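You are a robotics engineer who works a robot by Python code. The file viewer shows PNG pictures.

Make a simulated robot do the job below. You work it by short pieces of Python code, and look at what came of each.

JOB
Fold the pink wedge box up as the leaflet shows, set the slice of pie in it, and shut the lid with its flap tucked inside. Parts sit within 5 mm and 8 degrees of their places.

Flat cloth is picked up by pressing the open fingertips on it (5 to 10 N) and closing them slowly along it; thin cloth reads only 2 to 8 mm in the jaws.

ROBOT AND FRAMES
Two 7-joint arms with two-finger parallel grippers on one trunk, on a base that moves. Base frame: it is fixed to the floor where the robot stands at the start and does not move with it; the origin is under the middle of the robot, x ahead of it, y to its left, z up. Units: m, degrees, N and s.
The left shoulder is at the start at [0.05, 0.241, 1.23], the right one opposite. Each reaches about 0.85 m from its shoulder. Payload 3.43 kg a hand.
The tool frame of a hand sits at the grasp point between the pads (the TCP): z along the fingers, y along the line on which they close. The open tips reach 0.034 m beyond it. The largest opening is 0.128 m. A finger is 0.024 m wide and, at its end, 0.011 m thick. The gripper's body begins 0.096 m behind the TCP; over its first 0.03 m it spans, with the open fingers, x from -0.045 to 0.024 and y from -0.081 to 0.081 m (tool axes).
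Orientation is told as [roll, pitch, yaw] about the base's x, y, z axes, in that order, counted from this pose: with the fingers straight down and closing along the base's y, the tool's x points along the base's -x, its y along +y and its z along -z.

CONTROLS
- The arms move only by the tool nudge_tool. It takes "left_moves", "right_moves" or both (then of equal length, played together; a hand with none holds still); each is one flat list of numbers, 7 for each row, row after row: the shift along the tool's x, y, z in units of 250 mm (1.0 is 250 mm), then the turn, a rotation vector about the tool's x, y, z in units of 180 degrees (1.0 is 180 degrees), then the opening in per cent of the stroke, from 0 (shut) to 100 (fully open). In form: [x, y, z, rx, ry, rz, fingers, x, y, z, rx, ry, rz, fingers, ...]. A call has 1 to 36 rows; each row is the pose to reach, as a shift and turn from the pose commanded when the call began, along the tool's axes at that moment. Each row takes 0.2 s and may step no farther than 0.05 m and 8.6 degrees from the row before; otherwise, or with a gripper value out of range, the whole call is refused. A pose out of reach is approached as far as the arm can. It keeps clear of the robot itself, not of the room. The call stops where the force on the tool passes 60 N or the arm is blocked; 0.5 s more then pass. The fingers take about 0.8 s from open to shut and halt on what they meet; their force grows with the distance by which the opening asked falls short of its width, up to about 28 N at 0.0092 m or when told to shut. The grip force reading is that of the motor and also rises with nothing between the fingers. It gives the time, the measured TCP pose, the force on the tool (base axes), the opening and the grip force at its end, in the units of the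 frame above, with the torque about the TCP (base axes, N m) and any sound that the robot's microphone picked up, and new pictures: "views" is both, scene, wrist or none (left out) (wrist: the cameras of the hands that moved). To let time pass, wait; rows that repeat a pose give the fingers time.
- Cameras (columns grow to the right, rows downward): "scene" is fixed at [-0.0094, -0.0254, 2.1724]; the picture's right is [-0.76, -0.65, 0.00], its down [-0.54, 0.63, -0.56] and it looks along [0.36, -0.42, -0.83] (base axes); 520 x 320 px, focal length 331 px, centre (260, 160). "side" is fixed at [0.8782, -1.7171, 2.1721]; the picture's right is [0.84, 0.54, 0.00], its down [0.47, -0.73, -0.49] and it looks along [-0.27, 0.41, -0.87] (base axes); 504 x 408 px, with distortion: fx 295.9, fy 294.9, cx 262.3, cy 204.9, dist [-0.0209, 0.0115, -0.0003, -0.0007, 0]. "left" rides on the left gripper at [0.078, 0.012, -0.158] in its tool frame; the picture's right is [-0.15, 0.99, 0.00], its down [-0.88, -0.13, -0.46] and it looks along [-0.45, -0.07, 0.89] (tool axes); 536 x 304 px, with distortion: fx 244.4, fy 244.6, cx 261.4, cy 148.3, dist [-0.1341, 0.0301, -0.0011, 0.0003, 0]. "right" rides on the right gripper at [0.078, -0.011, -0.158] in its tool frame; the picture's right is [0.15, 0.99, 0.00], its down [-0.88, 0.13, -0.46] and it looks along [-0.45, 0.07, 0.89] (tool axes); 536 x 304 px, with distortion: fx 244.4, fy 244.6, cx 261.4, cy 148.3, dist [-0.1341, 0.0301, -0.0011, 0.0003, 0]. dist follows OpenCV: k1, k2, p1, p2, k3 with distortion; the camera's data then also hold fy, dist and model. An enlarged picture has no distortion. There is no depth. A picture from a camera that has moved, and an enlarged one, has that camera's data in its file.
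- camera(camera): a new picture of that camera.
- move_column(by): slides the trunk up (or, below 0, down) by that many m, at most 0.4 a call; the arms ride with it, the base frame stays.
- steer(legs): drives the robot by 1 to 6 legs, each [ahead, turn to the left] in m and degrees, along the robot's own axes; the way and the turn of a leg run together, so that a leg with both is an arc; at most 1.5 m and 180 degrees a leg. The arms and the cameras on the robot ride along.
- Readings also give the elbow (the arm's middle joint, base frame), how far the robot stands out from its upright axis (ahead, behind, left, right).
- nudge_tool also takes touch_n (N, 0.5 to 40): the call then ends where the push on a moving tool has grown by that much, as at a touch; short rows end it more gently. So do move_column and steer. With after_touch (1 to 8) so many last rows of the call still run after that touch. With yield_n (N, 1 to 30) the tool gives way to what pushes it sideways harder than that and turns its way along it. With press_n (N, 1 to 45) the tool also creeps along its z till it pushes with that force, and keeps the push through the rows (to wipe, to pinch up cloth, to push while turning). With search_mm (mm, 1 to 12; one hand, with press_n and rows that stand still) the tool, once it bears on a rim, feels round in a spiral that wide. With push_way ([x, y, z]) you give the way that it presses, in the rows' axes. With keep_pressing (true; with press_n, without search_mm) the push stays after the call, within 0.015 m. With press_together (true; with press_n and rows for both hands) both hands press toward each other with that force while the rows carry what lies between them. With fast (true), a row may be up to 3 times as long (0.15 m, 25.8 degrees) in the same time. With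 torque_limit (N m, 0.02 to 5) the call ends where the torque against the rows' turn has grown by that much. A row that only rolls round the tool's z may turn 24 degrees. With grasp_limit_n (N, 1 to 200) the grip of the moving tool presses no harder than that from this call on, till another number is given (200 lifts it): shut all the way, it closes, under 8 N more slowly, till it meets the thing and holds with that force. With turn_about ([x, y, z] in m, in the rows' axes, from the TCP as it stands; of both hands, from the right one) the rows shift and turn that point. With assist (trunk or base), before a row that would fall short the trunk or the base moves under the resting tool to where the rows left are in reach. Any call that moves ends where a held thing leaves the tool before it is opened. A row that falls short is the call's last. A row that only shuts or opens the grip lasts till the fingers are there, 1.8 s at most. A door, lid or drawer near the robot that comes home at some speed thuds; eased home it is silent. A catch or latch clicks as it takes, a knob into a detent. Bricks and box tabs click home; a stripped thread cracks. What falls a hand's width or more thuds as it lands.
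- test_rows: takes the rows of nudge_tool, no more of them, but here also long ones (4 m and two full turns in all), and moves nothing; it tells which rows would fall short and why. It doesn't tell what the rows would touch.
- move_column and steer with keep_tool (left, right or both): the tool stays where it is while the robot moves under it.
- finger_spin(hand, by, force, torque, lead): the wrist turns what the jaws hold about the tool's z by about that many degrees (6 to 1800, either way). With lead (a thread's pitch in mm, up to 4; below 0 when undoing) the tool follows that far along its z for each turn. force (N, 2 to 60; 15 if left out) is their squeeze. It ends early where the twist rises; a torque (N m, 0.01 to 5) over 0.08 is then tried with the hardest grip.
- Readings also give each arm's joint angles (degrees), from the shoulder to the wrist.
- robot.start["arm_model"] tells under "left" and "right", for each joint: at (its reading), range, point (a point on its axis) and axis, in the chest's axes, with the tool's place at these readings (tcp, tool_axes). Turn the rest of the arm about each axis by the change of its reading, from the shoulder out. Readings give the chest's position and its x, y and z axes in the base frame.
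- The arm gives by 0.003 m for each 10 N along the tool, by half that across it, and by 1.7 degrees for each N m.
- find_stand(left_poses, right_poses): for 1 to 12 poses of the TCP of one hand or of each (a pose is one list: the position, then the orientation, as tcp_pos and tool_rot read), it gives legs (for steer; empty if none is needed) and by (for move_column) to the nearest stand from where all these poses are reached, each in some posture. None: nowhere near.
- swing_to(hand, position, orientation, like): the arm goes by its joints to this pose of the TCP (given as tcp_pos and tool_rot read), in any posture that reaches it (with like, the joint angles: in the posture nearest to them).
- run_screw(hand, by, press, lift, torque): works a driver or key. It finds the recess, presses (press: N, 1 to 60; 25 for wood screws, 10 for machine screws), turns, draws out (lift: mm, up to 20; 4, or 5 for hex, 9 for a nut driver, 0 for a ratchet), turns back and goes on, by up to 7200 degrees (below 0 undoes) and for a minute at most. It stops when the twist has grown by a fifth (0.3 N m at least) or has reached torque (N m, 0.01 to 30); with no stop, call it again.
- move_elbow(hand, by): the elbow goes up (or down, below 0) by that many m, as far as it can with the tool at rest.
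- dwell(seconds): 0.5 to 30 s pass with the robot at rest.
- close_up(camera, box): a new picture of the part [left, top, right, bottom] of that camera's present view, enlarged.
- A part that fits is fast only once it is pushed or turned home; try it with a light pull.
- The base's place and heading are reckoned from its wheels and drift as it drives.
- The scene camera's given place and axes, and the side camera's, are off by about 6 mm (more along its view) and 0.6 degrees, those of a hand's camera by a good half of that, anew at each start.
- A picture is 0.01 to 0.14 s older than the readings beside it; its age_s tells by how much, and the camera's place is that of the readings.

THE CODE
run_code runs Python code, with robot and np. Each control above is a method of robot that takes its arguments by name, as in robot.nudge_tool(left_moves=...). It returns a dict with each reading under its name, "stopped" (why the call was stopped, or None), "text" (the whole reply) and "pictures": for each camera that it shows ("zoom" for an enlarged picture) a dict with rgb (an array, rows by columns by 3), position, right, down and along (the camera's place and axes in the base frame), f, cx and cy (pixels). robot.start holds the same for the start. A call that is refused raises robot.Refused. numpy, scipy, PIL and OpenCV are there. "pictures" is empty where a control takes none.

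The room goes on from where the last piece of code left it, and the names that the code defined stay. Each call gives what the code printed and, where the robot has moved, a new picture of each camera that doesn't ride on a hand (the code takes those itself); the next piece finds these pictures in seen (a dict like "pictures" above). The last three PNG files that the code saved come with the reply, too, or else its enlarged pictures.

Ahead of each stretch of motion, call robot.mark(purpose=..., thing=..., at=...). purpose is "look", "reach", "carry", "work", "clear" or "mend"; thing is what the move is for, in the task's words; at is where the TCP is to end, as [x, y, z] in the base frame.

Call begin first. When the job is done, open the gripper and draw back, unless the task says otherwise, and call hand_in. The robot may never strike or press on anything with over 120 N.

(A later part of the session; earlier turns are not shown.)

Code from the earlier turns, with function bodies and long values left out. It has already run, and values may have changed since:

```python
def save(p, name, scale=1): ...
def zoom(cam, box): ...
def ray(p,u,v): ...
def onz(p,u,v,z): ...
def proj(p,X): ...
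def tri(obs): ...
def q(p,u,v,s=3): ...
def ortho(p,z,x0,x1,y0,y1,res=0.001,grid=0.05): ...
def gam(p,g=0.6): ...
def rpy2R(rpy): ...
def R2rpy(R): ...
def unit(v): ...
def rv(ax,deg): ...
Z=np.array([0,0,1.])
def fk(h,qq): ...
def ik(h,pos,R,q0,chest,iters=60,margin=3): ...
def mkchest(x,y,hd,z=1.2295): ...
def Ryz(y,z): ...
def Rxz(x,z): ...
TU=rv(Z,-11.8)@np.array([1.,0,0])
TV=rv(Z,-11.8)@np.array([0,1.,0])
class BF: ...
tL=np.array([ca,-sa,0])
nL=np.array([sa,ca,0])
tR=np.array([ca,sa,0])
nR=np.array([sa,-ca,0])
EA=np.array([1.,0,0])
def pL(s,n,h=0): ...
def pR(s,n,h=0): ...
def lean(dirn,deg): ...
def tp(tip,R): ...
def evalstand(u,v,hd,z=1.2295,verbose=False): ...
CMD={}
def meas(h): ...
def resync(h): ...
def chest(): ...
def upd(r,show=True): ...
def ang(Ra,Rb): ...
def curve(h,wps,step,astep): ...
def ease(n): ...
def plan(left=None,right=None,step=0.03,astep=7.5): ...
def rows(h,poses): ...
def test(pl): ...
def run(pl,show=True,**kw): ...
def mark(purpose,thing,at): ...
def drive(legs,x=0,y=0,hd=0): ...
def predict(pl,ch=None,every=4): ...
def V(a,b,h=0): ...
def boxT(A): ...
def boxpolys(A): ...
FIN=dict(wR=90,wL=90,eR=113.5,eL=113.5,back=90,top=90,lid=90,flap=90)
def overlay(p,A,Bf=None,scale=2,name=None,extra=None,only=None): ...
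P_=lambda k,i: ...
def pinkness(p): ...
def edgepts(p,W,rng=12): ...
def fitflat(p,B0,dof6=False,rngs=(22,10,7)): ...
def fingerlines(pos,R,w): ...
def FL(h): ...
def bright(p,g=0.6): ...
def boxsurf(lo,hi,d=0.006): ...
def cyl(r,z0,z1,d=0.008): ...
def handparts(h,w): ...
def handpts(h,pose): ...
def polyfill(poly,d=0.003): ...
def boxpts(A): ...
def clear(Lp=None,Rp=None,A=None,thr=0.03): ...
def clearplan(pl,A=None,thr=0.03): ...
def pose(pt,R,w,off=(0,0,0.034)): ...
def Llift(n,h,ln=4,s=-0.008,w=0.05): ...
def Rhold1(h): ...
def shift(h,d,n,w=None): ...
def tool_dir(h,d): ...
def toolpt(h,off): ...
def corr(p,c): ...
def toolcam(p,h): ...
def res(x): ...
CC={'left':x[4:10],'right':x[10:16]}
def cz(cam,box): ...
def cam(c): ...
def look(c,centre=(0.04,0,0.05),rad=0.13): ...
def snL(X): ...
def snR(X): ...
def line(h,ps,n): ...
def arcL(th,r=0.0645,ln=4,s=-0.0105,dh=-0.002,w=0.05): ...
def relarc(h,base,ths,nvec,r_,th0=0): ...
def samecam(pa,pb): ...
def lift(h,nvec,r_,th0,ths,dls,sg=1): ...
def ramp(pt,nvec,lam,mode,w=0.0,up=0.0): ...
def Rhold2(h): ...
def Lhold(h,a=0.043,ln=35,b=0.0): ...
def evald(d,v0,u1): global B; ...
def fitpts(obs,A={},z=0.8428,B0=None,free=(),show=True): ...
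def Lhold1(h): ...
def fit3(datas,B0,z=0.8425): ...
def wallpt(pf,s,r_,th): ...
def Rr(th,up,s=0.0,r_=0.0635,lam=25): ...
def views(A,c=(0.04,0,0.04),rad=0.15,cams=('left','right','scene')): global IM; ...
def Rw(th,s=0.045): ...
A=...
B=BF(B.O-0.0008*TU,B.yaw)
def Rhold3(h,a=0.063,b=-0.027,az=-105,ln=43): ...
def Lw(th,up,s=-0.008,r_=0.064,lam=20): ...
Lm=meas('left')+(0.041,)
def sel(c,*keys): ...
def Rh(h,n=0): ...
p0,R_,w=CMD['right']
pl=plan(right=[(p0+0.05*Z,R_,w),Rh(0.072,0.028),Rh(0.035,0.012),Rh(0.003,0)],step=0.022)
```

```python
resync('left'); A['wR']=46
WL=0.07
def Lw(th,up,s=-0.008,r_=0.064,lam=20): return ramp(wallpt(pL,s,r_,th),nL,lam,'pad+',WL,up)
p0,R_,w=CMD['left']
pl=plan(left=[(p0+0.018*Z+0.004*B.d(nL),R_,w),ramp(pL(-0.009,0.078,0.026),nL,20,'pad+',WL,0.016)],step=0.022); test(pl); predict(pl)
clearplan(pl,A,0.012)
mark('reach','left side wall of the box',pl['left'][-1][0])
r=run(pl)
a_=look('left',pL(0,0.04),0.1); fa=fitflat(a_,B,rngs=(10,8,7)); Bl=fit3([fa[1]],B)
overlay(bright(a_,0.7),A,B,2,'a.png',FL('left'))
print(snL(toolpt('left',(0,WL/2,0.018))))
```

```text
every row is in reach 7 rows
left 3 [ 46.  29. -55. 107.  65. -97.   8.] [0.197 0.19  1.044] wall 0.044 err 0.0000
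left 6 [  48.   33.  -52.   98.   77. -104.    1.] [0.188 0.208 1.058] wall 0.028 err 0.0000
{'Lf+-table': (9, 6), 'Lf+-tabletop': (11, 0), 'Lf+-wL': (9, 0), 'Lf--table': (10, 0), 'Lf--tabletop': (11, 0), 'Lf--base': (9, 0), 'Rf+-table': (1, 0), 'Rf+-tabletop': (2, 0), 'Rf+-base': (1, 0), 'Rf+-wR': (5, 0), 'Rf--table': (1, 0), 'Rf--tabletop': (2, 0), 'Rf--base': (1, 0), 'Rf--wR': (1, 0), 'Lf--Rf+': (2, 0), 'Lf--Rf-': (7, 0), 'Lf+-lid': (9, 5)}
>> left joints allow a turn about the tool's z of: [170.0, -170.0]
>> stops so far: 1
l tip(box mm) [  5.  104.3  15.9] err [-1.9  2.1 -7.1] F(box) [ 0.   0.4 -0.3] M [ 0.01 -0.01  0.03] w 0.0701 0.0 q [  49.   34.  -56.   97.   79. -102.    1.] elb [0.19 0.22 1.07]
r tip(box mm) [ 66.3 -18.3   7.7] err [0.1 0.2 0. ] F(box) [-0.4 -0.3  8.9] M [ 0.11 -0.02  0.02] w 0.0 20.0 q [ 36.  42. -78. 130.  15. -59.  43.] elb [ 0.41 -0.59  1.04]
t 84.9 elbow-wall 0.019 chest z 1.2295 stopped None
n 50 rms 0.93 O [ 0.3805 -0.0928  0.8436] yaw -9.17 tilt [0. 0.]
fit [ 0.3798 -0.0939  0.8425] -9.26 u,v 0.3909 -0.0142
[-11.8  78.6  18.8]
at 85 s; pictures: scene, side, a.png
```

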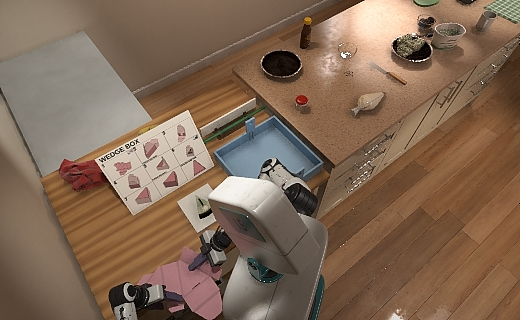

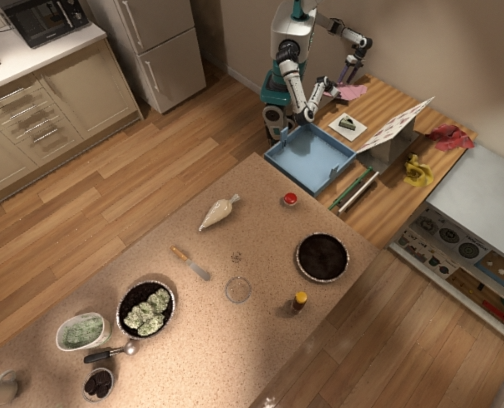

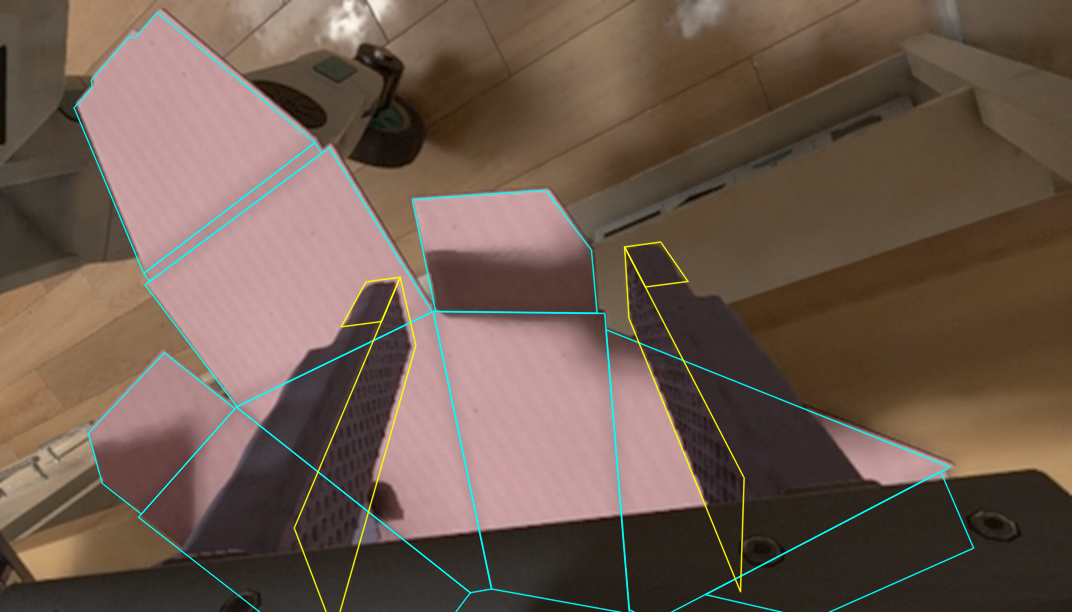

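```python
resync('left'); B=BF((B.O+Bl.O)/2,(B.yaw+Bl.yaw)/2)
down=[ramp(pL(-0.0095,0.075,0.011),nL,20,'pad+',WL,0.016),ramp(pL(-0.009,0.070,0.002),nL,20,'pad+',WL,0.016),ramp(pL(-0.0085,0.066,0.0),nL,20,'pad+',WL,0.017)]
ths=[1,7,15,24,33,42,51,60,70]; ups=[0.017,0.0165,0.016,0.0155,0.015,0.015,0.015,0.015,0.015]
pl={'left':down+[Lw(t,u) for t,u in zip(ths,ups)]+[Lw(t,0,r_=0.049) for t in (80,87)]}
predict(pl); clearplan(pl,[A]*3+[dict(A,wL=t) for t in ths+[80,87]],0.012)
mark('work','left side wall of the box',pl['left'][-1][0])
r=run(pl,touch_n=8); views(dict(A,wL=88),c=(0.04,0.03,0.06),rad=0.17)
```

```text
left 3 [ 47.  34. -57.  98.  77. -99.   2.] [0.183 0.21  1.056] wall 0.028 err 0.0000
left 7 [  49.   34.  -55.  102.   80. -103.    6.] [0.189 0.212 1.065] wall 0.023 err 0.0000
left 11 [  50.   33.  -54.  109.   82. -105.   14.] [0.195 0.209 1.066] wall 0.026 err 0.0000
left 13 [  50.   32.  -55.  111.   82. -105.   17.] [0.197 0.206 1.063] wall 0.028 err 0.0001
{'Lf+-table': (-18, 2), 'Lf+-wL': (0, 3), 'Lf+-eL': (0, 11), 'Lf+-lid': (2, 3), 'Rf+-table': (1, 0), 'Rf+-tabletop': (2, 0), 'Rf+-base': (1, 0), 'Rf+-wR': (5, 0), 'Rf--table': (1, 0), 'Rf--tabletop': (2, 0), 'Rf--base': (1, 0), 'Rf--wR': (1, 0), 'Lf--base': (8, 2), 'Lf--wL': (10, 2), 'Lf--eL': (10, 2), 'Lf--back': (8, 2), 'Lf--table': (10, 2)}
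>> left joints allow a turn about the tool's z of: [190.0, -150.0]
>> stops so far: 1
l tip(box mm) [-17.9  37.7  60.8] err [ 1.6 -0.5 -0.1] F(box) [-1.1  1.3 -0.3] M [0.03 0.   0.03] w 0.0706 0.6 q [  56.   34.  -62.  110.   85. -100.   18.] elb [0.2  0.22 1.09]
r tip(box mm) [ 66.9 -18.7   7.8] err [0.3 0.3 0.1] F(box) [-0.1 -1.5  7.3] M [0.1  0.01 0.02] w 0.0 19.9 q [ 36.  42. -78. 130.  16. -59.  42.] elb [ 0.42 -0.59  1.04]
t 90.2 elbow-wall 0.016 chest z 1.2289 stopped None
at 90 s; pictures: scene, side, a.png, b.png, c.png
```

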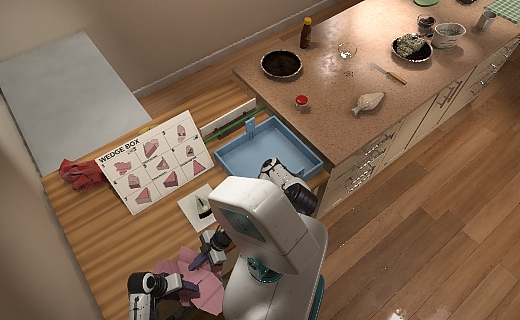

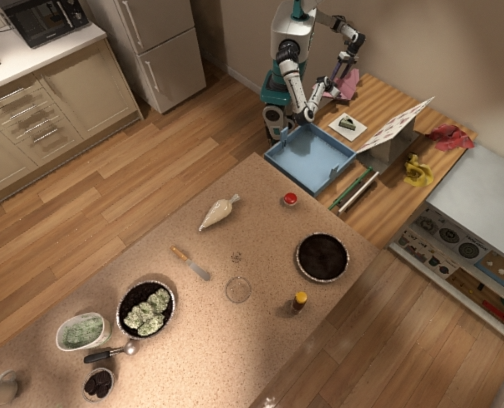

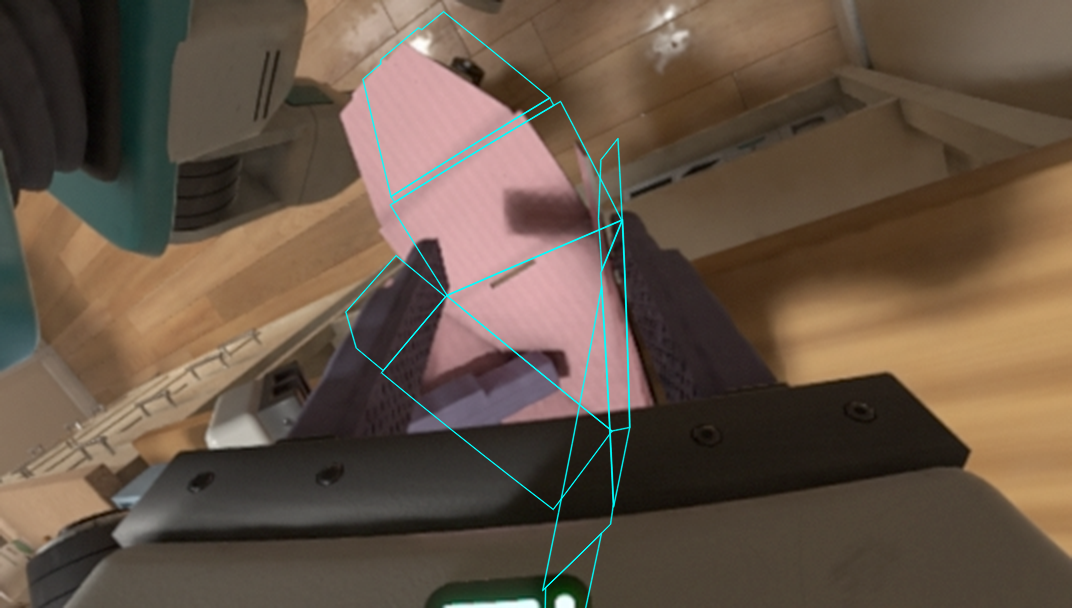

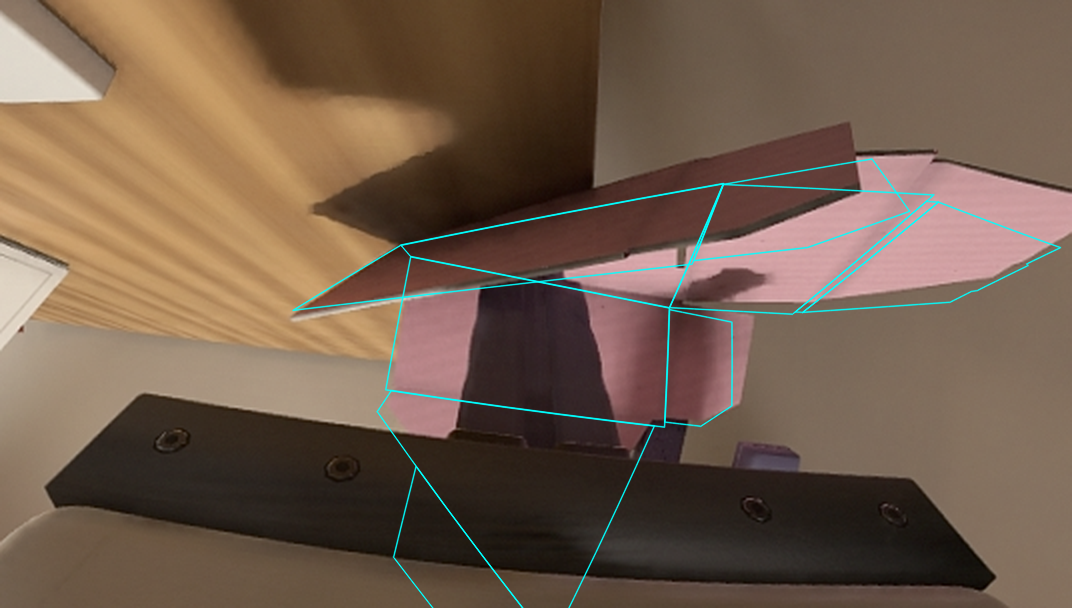

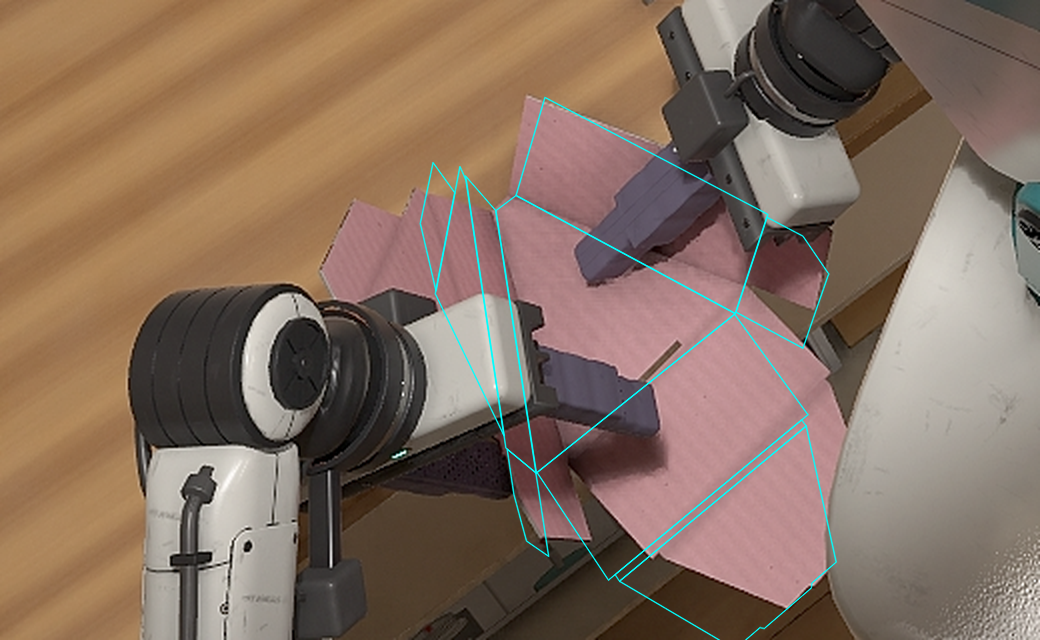

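```python
S_=IM['scene'];L_=IM['left'];Rr_=IM['right']
B,A=fitpts([(S_,(528,96),2,'wR',P_('wR',2)),(S_,(652,557),2,'back',P_('back',1)),(S_,(789,609),2,'in',P_('in',1)),(S_,(829,377),2,'back',P_('back',2)),(S_,(591,541),2,'eL',P_('eL',4)),(S_,(541,538),2,'eL',P_('eL',3)),(S_,(355,200),2,'flap',P_('flap',2)),(S_,(320,272),2,'flap',P_('flap',3)),(S_,(416,189),2,'lid',P_('lid',2)),(L_,(340,114),2,'in',P_('in',6)),(L_,(380,232),2,'back',P_('back',2)),(Rr_,(291,319),2,'wR',P_('wR',2)),(Rr_,(741,404),2,'eL',P_('eL',3))],dict(A,wL=72),z=0.8425,free=('wR','wL','lid','eL'))
print(snL(toolpt('left',(-0.012,WL/2,0.034))),snL(toolpt('left',(0.012,WL/2,0.034))),B.inv(toolpt('right',(0.012,0,0.034))))
print(clear(meas('left')+(WL,),None,A,0.01))
z_=look('right',wallpt(pL,0,0.06,72),0.035); save(bright(z_,0.55),'a.png',2)
z_=look('left',wallpt(pL,0,0.07,72),0.04); save(bright(z_,0.55),'b.png',2)
z_=look('side',(0.04,0.05,0.08),0.14); overlay(bright(z_,0.7),A,B,2,'c.png');
```

```text
O [ 0.3797 -0.1084  0.8425] u,v 0.3938 -0.0284 yaw -2.46 {'wR': np.float64(49.5), 'wL': np.float64(69.9), 'lid': np.float64(-0.1), 'eL': np.float64(3.3)} res mm [ 0.5 -0.  -1.3  0.6 -3.   0.   0.1 -2.2 -0.3 -0.4  0.6  0.3  0.1  0.9  1.   1.4 -0.3 -0.5 -1.6  0.5 -2.1 -0.7 -0.6  0.7  0.1 -1.5]
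[ 6.7 17.6 48.8] [-17.2  20.2  49. ] [ 0.061  -0.0206 -0.0006]
{'Lf+-wL': 0, 'Lf+-eL': 1, 'Lf+-lid': 1}
at 90 s; pictures: a.png, b.png, c.png
```

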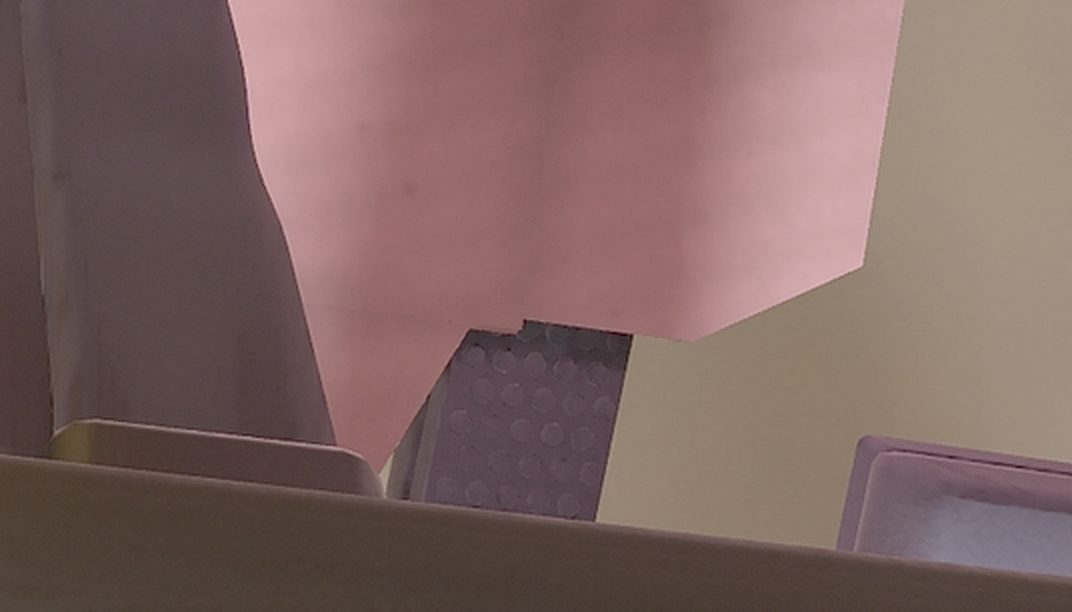

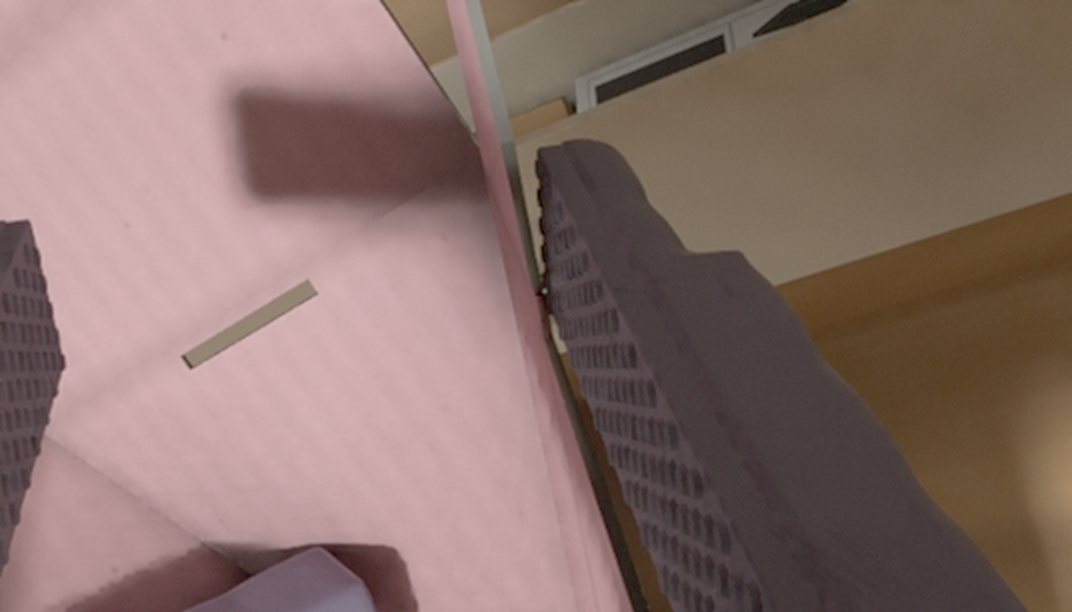

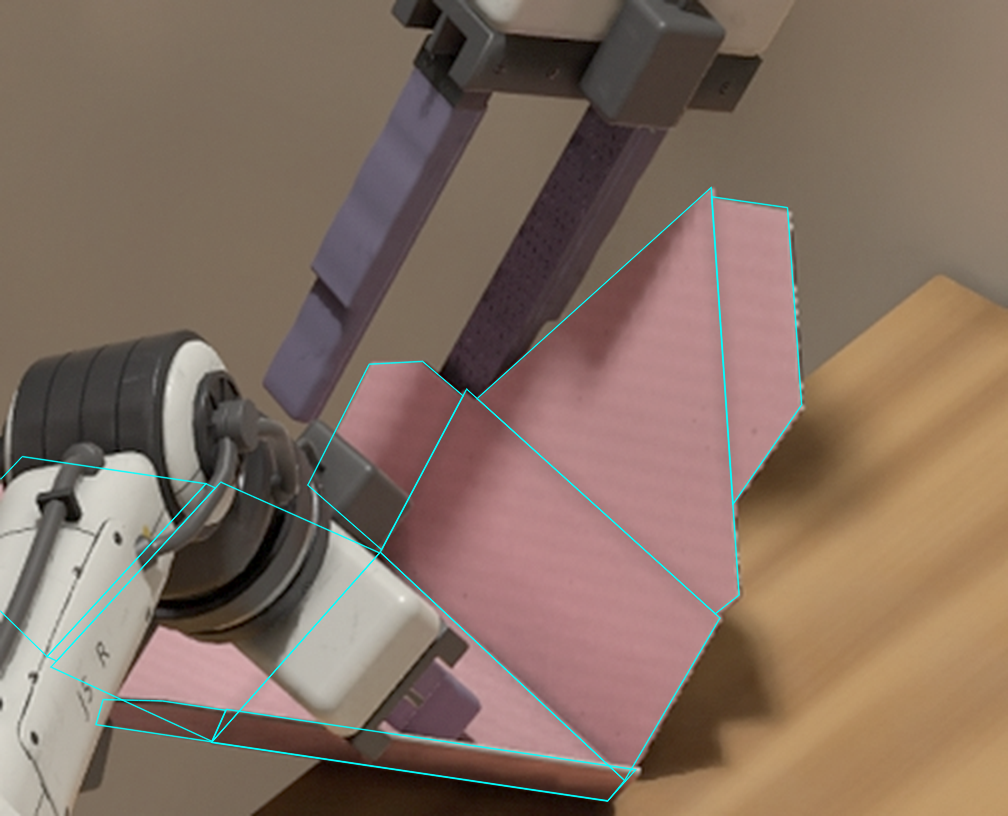

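```python
p0,R_,w=CMD['left']
pl={'left':[(p0-0.004*B.d(tL)+0.001*B.d(nL),R_,w)]+[Lw(t,0,s,0.050) for t,s in ((71,-0.0095),(78,-0.009),(87,-0.007),(97,-0.005),(106,-0.004),(112,-0.004))]}
mark('work','left side wall of the box',pl['left'][-1][0])
r=run(pl,touch_n=4); views(dict(A,wL=113),c=(0.04,0.0,0.07),rad=0.16,cams=('left','side','scene'))
```

```text
>> left joints allow a turn about the tool's z of: [200.0, -140.0]
>> stops so far: 1
l tip(box mm) [-22.8  17.2  58. ] err [ 1.6  0.1 -0.3] F(box) [-0.3  1.2  0.6] M [-0.    0.01  0.03] w 0.0704 0.4 q [ 54.  32. -63. 115.  82. -98.  30.] elb [0.21 0.21 1.08]
r tip(box mm) [ 64.  -12.5   7.7] err [0.2 0.5 0. ] F(box) [-0.3 -0.7  9.6] M [ 0.08  0.04 -0.01] w 0.0 20.7 q [ 36.  42. -78. 130.  16. -58.  42.] elb [ 0.42 -0.59  1.04]
t 92.4 elbow-wall 0.021 chest z 1.229 stopped None
at 92 s; pictures: scene, side, a.png, b.png, c.png
```

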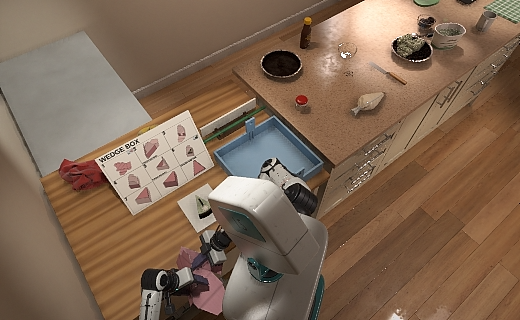

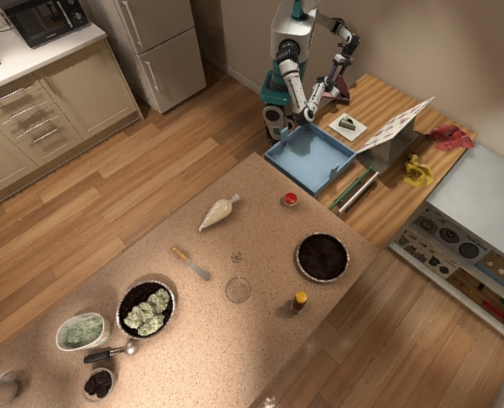

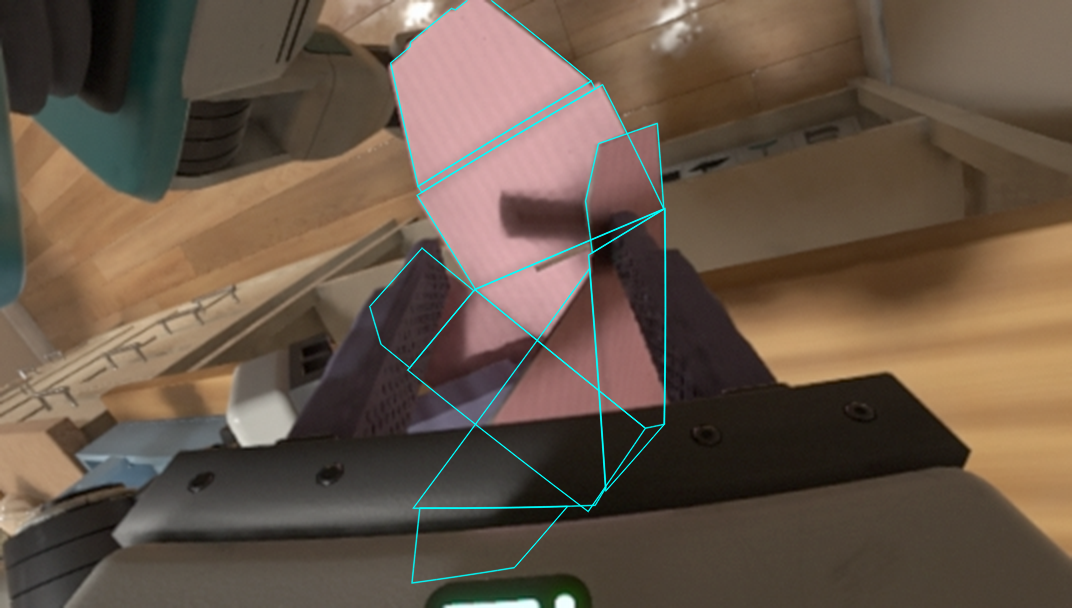

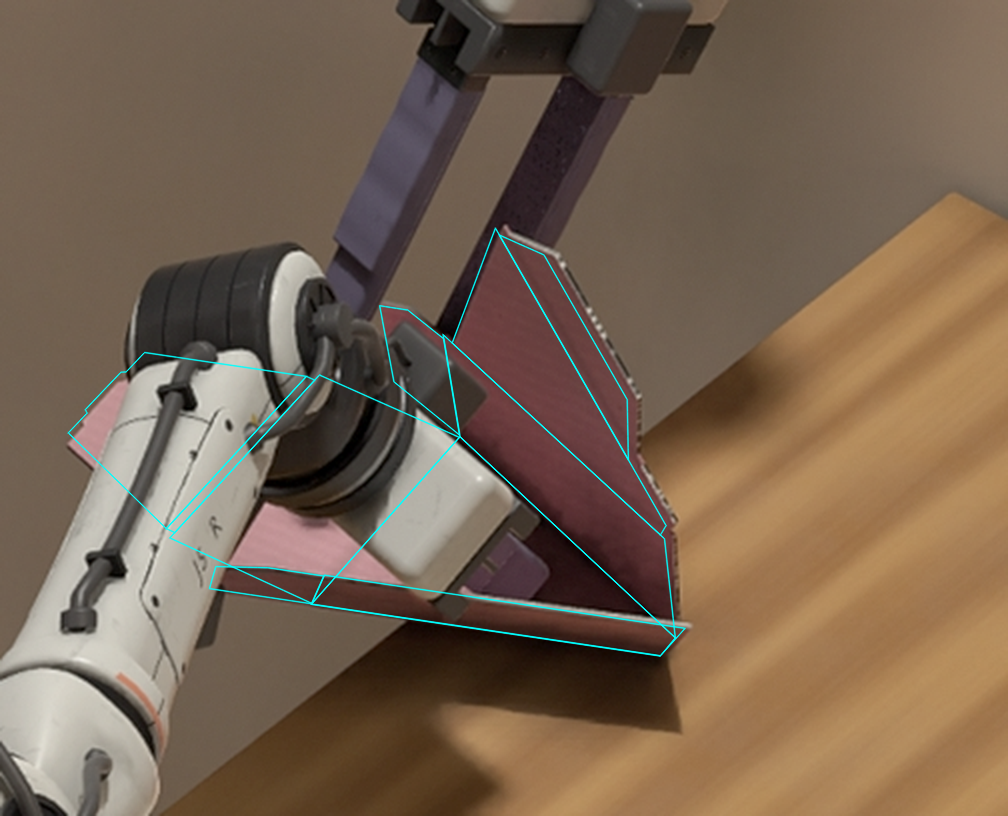

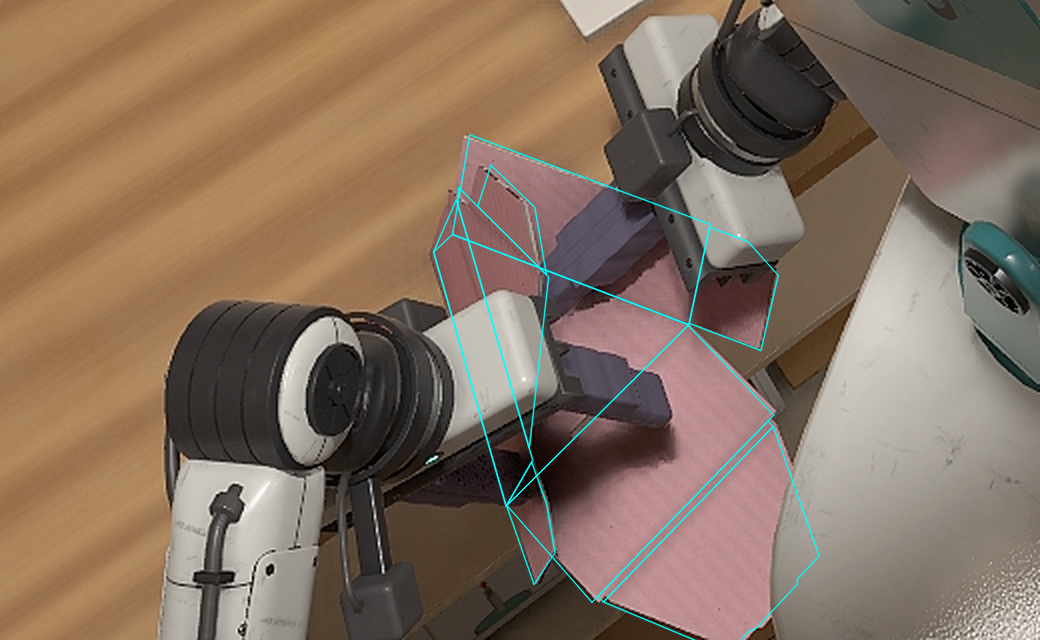

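```python
Rm=meas('right')+(0.0,)
for t in (125,128,131,134): print(t,sel(clear(Lw(t,0,-0.003,0.05),Rm,dict(A,wL=t),0.02),'Rbody','Rf+-wL','Rf--wL','-R'))
pl={'left':[Lw(t,0,-0.003,0.050) for t in (117,123,128,130)]}
mark('work','left side wall of the box',pl['left'][-1][0])
r=run(pl,touch_n=3)
for i in range(3):
    r=robot.dwell(seconds=2); upd(r,False); print(np.round(np.array(r['left_force'])@B.R,2),r['left_moment'],r['left_finger_force'],r['left_width'],[l for l in r['text'].split('\n') if 'mean' in l])
views(dict(A,wL=130),c=(0.04,0.0,0.07),rad=0.16,cams=('side','scene'))
```

```text
125 {'Rf+-wL': 19, 'Rf--wL': 19, 'Rbody-flap': 10}
128 {'Rf+-wL': 17, 'Rf--wL': 17, 'Rbody-lid': 19, 'Rbody-flap': 1}
131 {'Rf+-wL': 16, 'Rf--wL': 15, 'Rbody-lid': 13, 'Rbody-flap': 2}
134 {'Rf+-wL': 14, 'Rf--wL': 13, 'Rbody-lid': 4, 'Rbody-flap': 2}
>> left joints allow a turn about the tool's z of: [200.0, -140.0]
>> stops so far: 1
l tip(box mm) [-27.5   4.3  51.4] err [ 1.3 -0.1  1.2] F(box) [ 0.2 -0.3  1.7] M [ 0.03 -0.03 -0.03] w 0.0703 0.1 q [ 53.  31. -64. 116.  80. -97.  32.] elb [0.21 0.2  1.07]
r tip(box mm) [ 64.1 -12.4   7.7] err [0.3 0.5 0. ] F(box) [-1.2 -1.6  7.9] M [ 0.11 -0.03  0.04] w 0.0 20.1 q [ 36.  42. -78. 130.  16. -58.  42.] elb [ 0.42 -0.59  1.04]
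t 93.5 elbow-wall 0.027 chest z 1.229 stopped None
[0.99 0.34 0.9 ] [0.03, -0.03, -0.02] 0.1 0.0703 ['left_mean force: [0.12, 0.1, 0.86]', 'right_mean force: [-0.85, -0.82, 8.55]']
[-0.2  -0.01 -0.2 ] [0.03, -0.02, -0.01] 0.1 0.0703 ['left_mean force: [0.41, 0.02, 0.6]', 'right_mean force: [-0.92, -0.87, 8.56]']
[0.58 0.43 0.9 ] [0.03, -0.07, -0.01] 0.2 0.0703 ['left_mean force: [0.4, 0.26, 0.56]', 'right_mean force: [-0.95, -0.84, 8.48]']
at 99 s; pictures: scene, side, a.png, b.png
```

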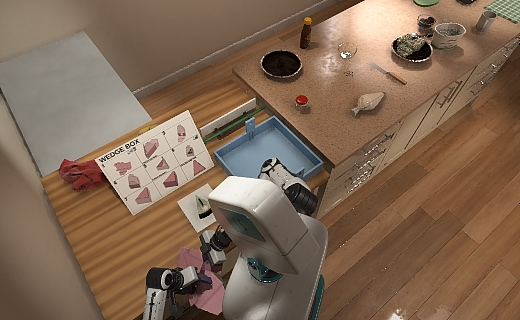

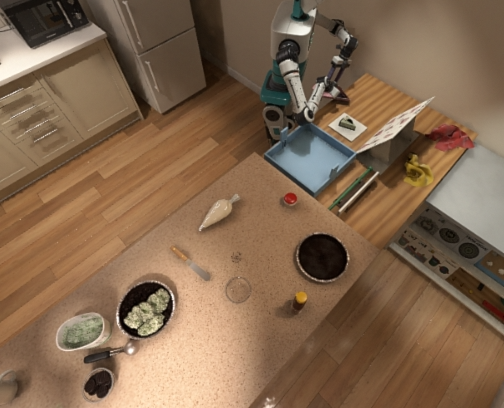

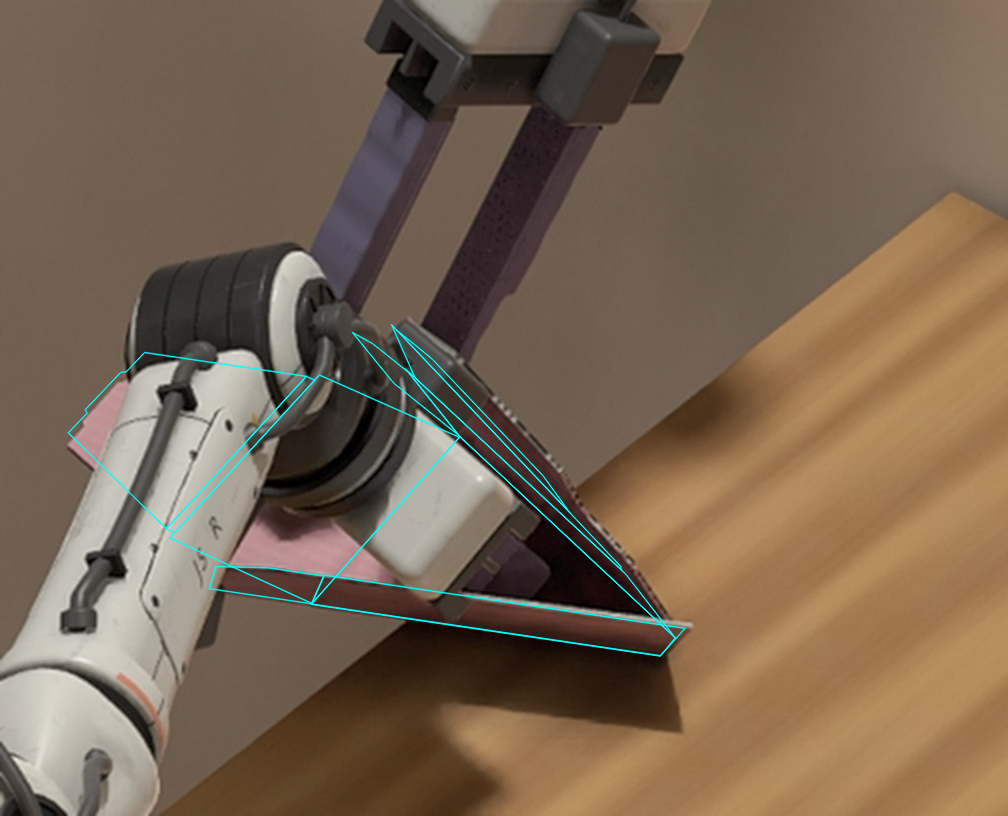

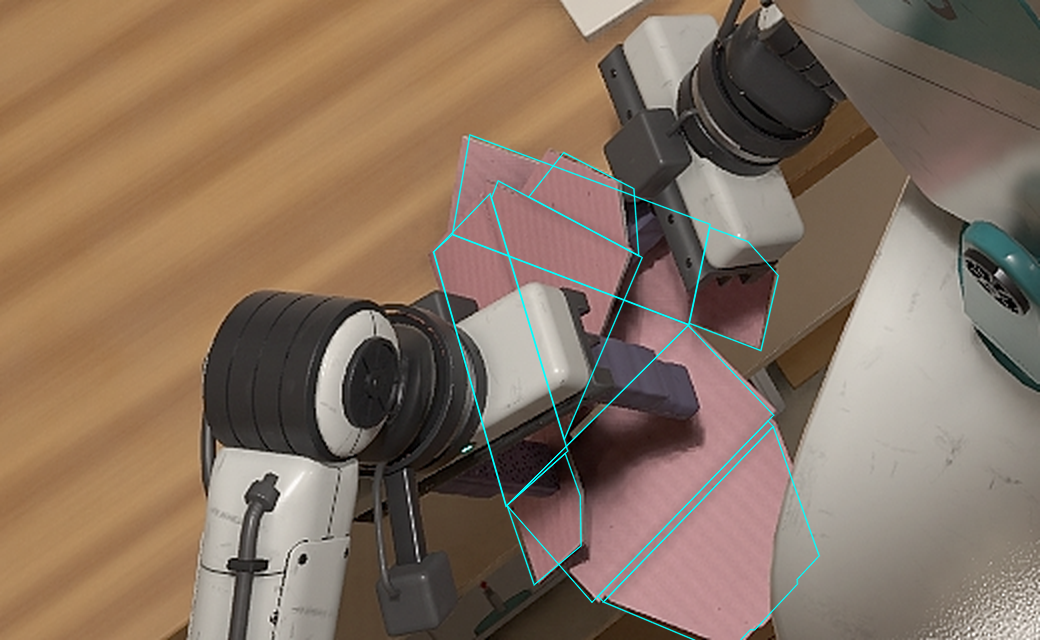

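```python
pl={'left':[Lw(t,0,s,0.050) for t,s in ((126,-0.003),(116,-0.004),(103,-0.007),(90,-0.010),(77,-0.013))]+[Lw(t,0.014,s) for t,s in ((65,-0.015),(55,-0.016),(48,-0.016))]}
mark('clear','left side wall of the box',pl['left'][-1][0])
r=run(pl); views(dict(A,wL=65),c=(0.04,0.03,0.07),rad=0.16,cams=('right','side','scene'))
```

```text
>> left joints allow a turn about the tool's z of: [190.0, -150.0]
>> stops so far: 1
l tip(box mm) [-11.9  73.6  45.3] err [ 0.8 -0.2 -1. ] F(box) [-0.   0.7  0.5] M [-0.02  0.03  0.02] w 0.0703 0.1 q [ 53.  39. -61. 111.  84. -97.  20.] elb [0.18 0.23 1.08]
r tip(box mm) [ 64.6 -12.    7.5] err [ 0.8  0.9 -0.2] F(box) [-1.1  0.6  8.4] M [ 0.1  -0.03  0.02] w 0.0 20.5 q [ 36.  42. -78. 130.  16. -58.  42.] elb [ 0.42 -0.6   1.04]
t 101.5 elbow-wall 0.006 chest z 1.229 stopped None
at 101 s; pictures: scene, side, a.png, b.png, c.png
```

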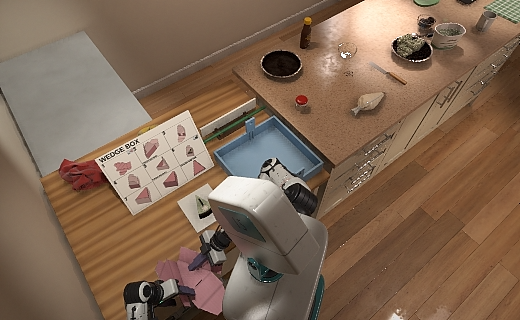

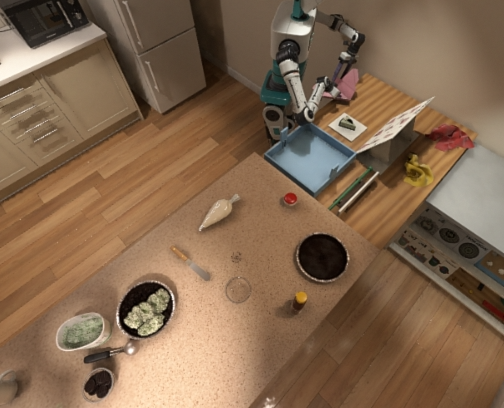

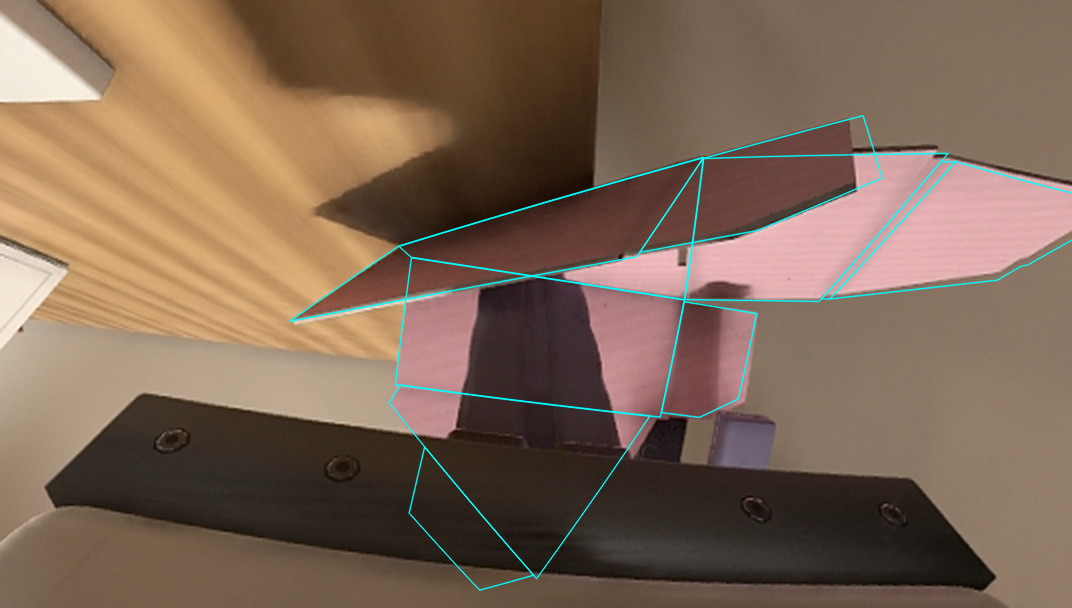

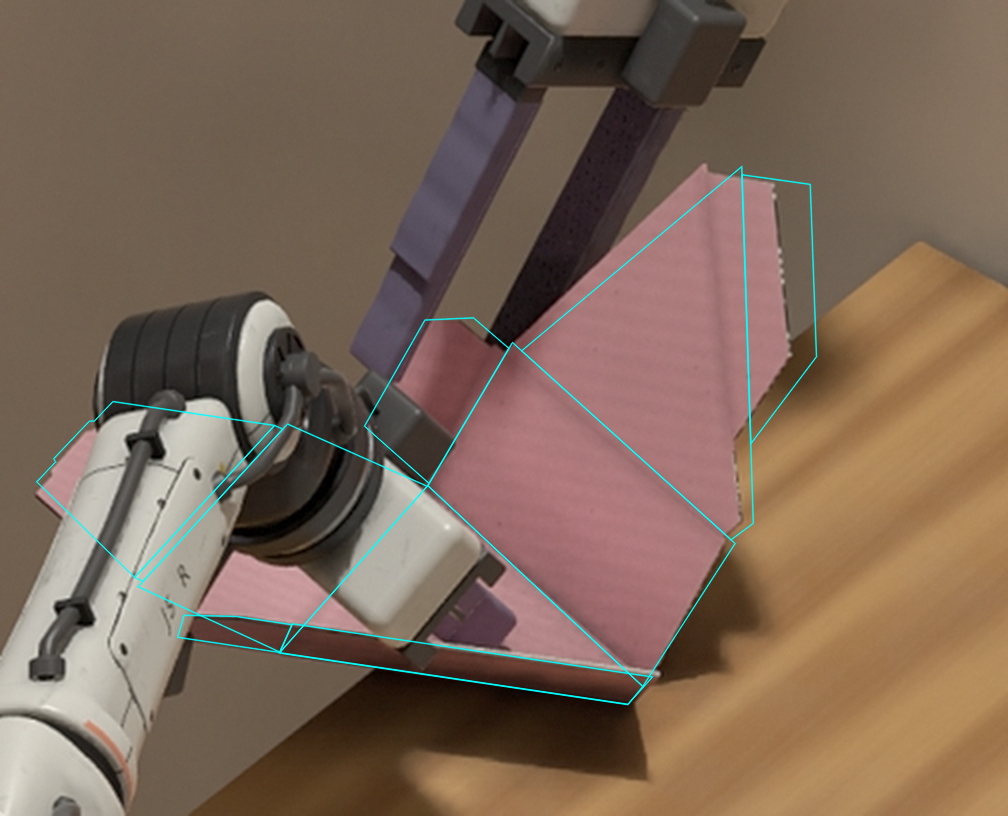

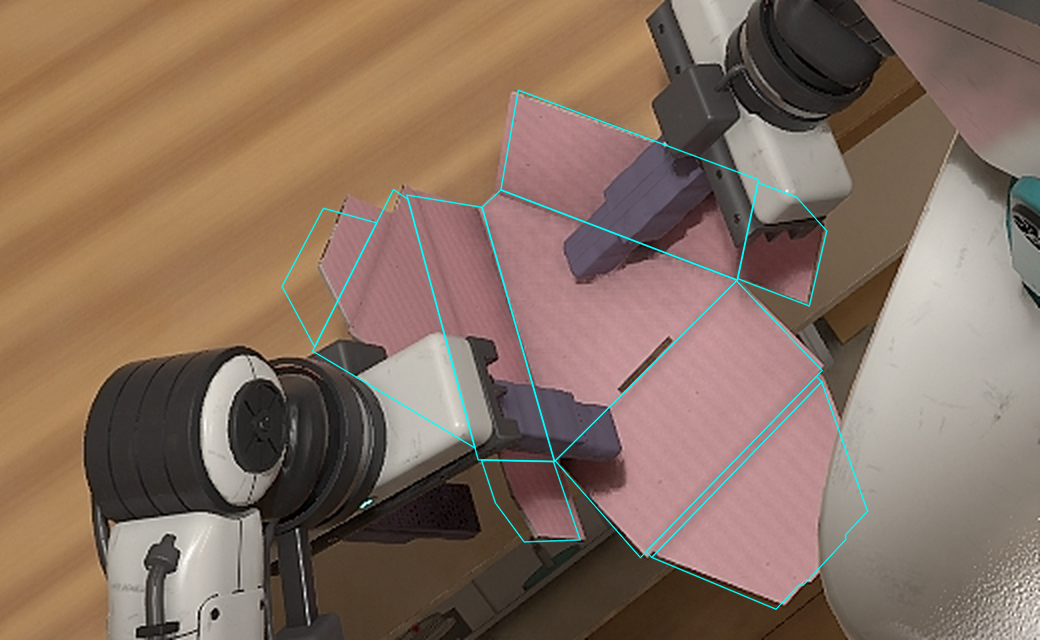

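```python
S_=IM['scene'];D_=IM['side']
B,A=fitpts([(S_,(513,91),2,'wR',P_('wR',2)),(S_,(644,555),2,'back',P_('back',1)),(S_,(781,604),2,'in',P_('in',1)),(S_,(584,538),2,'eL',P_('eL',4)),(S_,(348,197),2,'flap',P_('flap',2)),(S_,(321,262),2,'flap',P_('flap',3)),(S_,(404,185),2,'lid',P_('lid',2)),(D_,(703,164),2,'lid',P_('lid',3)),(D_,(772,185),2,'flap',P_('flap',3)),(D_,(660,675),2,'wR',P_('wR',2)),(D_,(36,494),2,'in',P_('in',6))],dict(A,wL=72,lid=0),z=0.8425,free=('wR','wL','eL'))
# true size of the hand's rail, from its own camera
tc=corr(toolcam(pl_:=robot.camera(camera='left')['pictures']['left'],'left'),CC['left'])
for uv in ((178,452),(888,374),(113,525),(970,455)):
    o,d=ray(*q(tc,*uv,2)); print(o+d*(0.022-o[0])/d[0])
def Lpinch(w,s=-0.002,r_=0.043,th=None):
    th=th or A['wL']; return pose(wallpt(pL,s,r_,th)+0.0007*nL,Ryz(nL,lean(nL,90-th)),w)
def Rback(h,a=-0.053,b=-0.042,az=-130,ln=38): return Rhold3(h,a,b,az,ln)
Bnow=B; Btab=BF(0.522*TU-0.022*TV+0.8425*Z,-14)
B=Btab; WL=0.026
print(sel(clear(Lw(150,0,-0.005,0.05),Rback(0),dict(A,wL=150,wR=52),0.025),'R','Lf-'))
def Rstrad(h,w=0.0,s=0.101,ln=27): return pose(pR(s,0.0007,h),Ryz(nR,lean(tR,ln)),w,(0.012,0,0.034))
AF=dict(FIN,lid=0,flap=0)
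for s_ in (0.101,0.11): print(sel(clear(pose(V(0.0125,-0.005,0.02),Ryz(EA,-Z),0.03),Rstrad(0,0.002,s_),AF,0.025),'body','cam','Rf--wL','Rf--lid','Rf--flap'))
for h,ks in (('right',[Rback(0),Rr(150,0,0.05,0.05,20),Rstrad(0.07),Rstrad(0)]),('left',[Lw(150,0,-0.005,0.05),ramp(V(-0.135,0),-EA,35,'x-',0,0.03),pose(V(0.0125,-0.005,0.02),Ryz(EA,-Z),0.03)])):
    pl=plan(**{h:ks}); predict(pl,every=5)
B=Bnow
```

```text
O [ 0.3807 -0.1093  0.8425] u,v 0.3951 -0.0292 yaw -1.13 {'wR': np.float64(49.4), 'wL': np.float64(72.4), 'eL': np.float64(3.1)} res mm [-0.7 -0.4  0.1 -0.7  0.  -1.3 -0.2 -0.2  0.5 -1.6  0.3  2.   0.2 -1.3  0.6 -0.5 -0.1 -2.3 -0.2  0.1 -0.4 -2.6]
[ 0.022  -0.0654 -0.0964]
[ 0.022   0.0648 -0.0957]
[ 0.022  -0.067  -0.1132]
[ 0.022   0.0647 -0.1151]
{'Lf--wL': 12, 'Lf--eL': 14, 'Lf--lid': 4, 'Rf+-table': 2, 'Rf+-tabletop': 2, 'Rf+-back': 1, 'Rf+-top': 5, 'Rf+-in': 8, 'Rf--table': 2, 'Rf--tabletop': 2, 'Rf--back': 1, 'Rf--top': 12, 'Rf--in': 16}
{'Lbody-lid': 15, 'Lbody-flap': 7, 'Rf--wL': 5, 'Rf--lid': 1, 'Rf--flap': 7, 'Rbody-lid': 16, 'Rbody-flap': 1, 'Lbody-Rbody': 13}
{'Lbody-lid': 15, 'Lbody-flap': 7, 'Rf--wL': 1, 'Rf--lid': 1, 'Rf--flap': 8, 'Rbody-lid': 24, 'Rbody-flap': 2, 'Lbody-Rbody': 21}
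right 4 [ 30.  28. -75. 131.   3. -91.  63.] [ 0.389 -0.534  0.986] wall 0.713 err 0.0000
right 9 [ 46.  38. -70. 122.  42. -74.  26.] [ 0.447 -0.562  1.056] wall 0.729 err 0.0001
right 14 [ 60.  34. -71.  97.  76. -77. -27.] [ 0.485 -0.529  1.103] wall 0.689 err 0.0000
right 19 [ 68.  26. -70.  74.  91. -90. -76.] [ 0.503 -0.482  1.128] wall 0.639 err 0.0000
right 24 [  76.   13.  -74.   49.   93. -105. -120.] [ 0.508 -0.407  1.16 ] wall 0.564 err 0.0001
right 29 [  73.    4.  -78.   33.   89. -102. -141.] [ 0.491 -0.363  1.141] wall 0.525 err 0.0001
left 4 [ 62.  13. -67.  78.  80. -98.   4.] [0.288 0.133 1.093] wall 0.081 err 0.0000
left 9 [ 42.  36. -74. 124.  41. -78.  38.] [0.159 0.209 1.037] wall 0.032 err 0.0000
left 14 [ 39.  41. -82. 132.  24. -74.  35.] [0.132 0.221 1.037] wall 0.026 err 0.0000
left 19 [ 58.  30. -86. 117.  53. -78.  -2.] [0.223 0.2   1.08 ] wall 0.028 err 0.0000
left 24 [ 73.   7. -87.  83.  73. -88. -46.] [0.321 0.108 1.14 ] wall 0.099 err 0.0000
left 25 [ 74.   4. -87.  78.  74. -89. -50.] [0.327 0.096 1.145] wall 0.109 err 0.0000
at 101 s; pictures: none, as the robot has not moved
```

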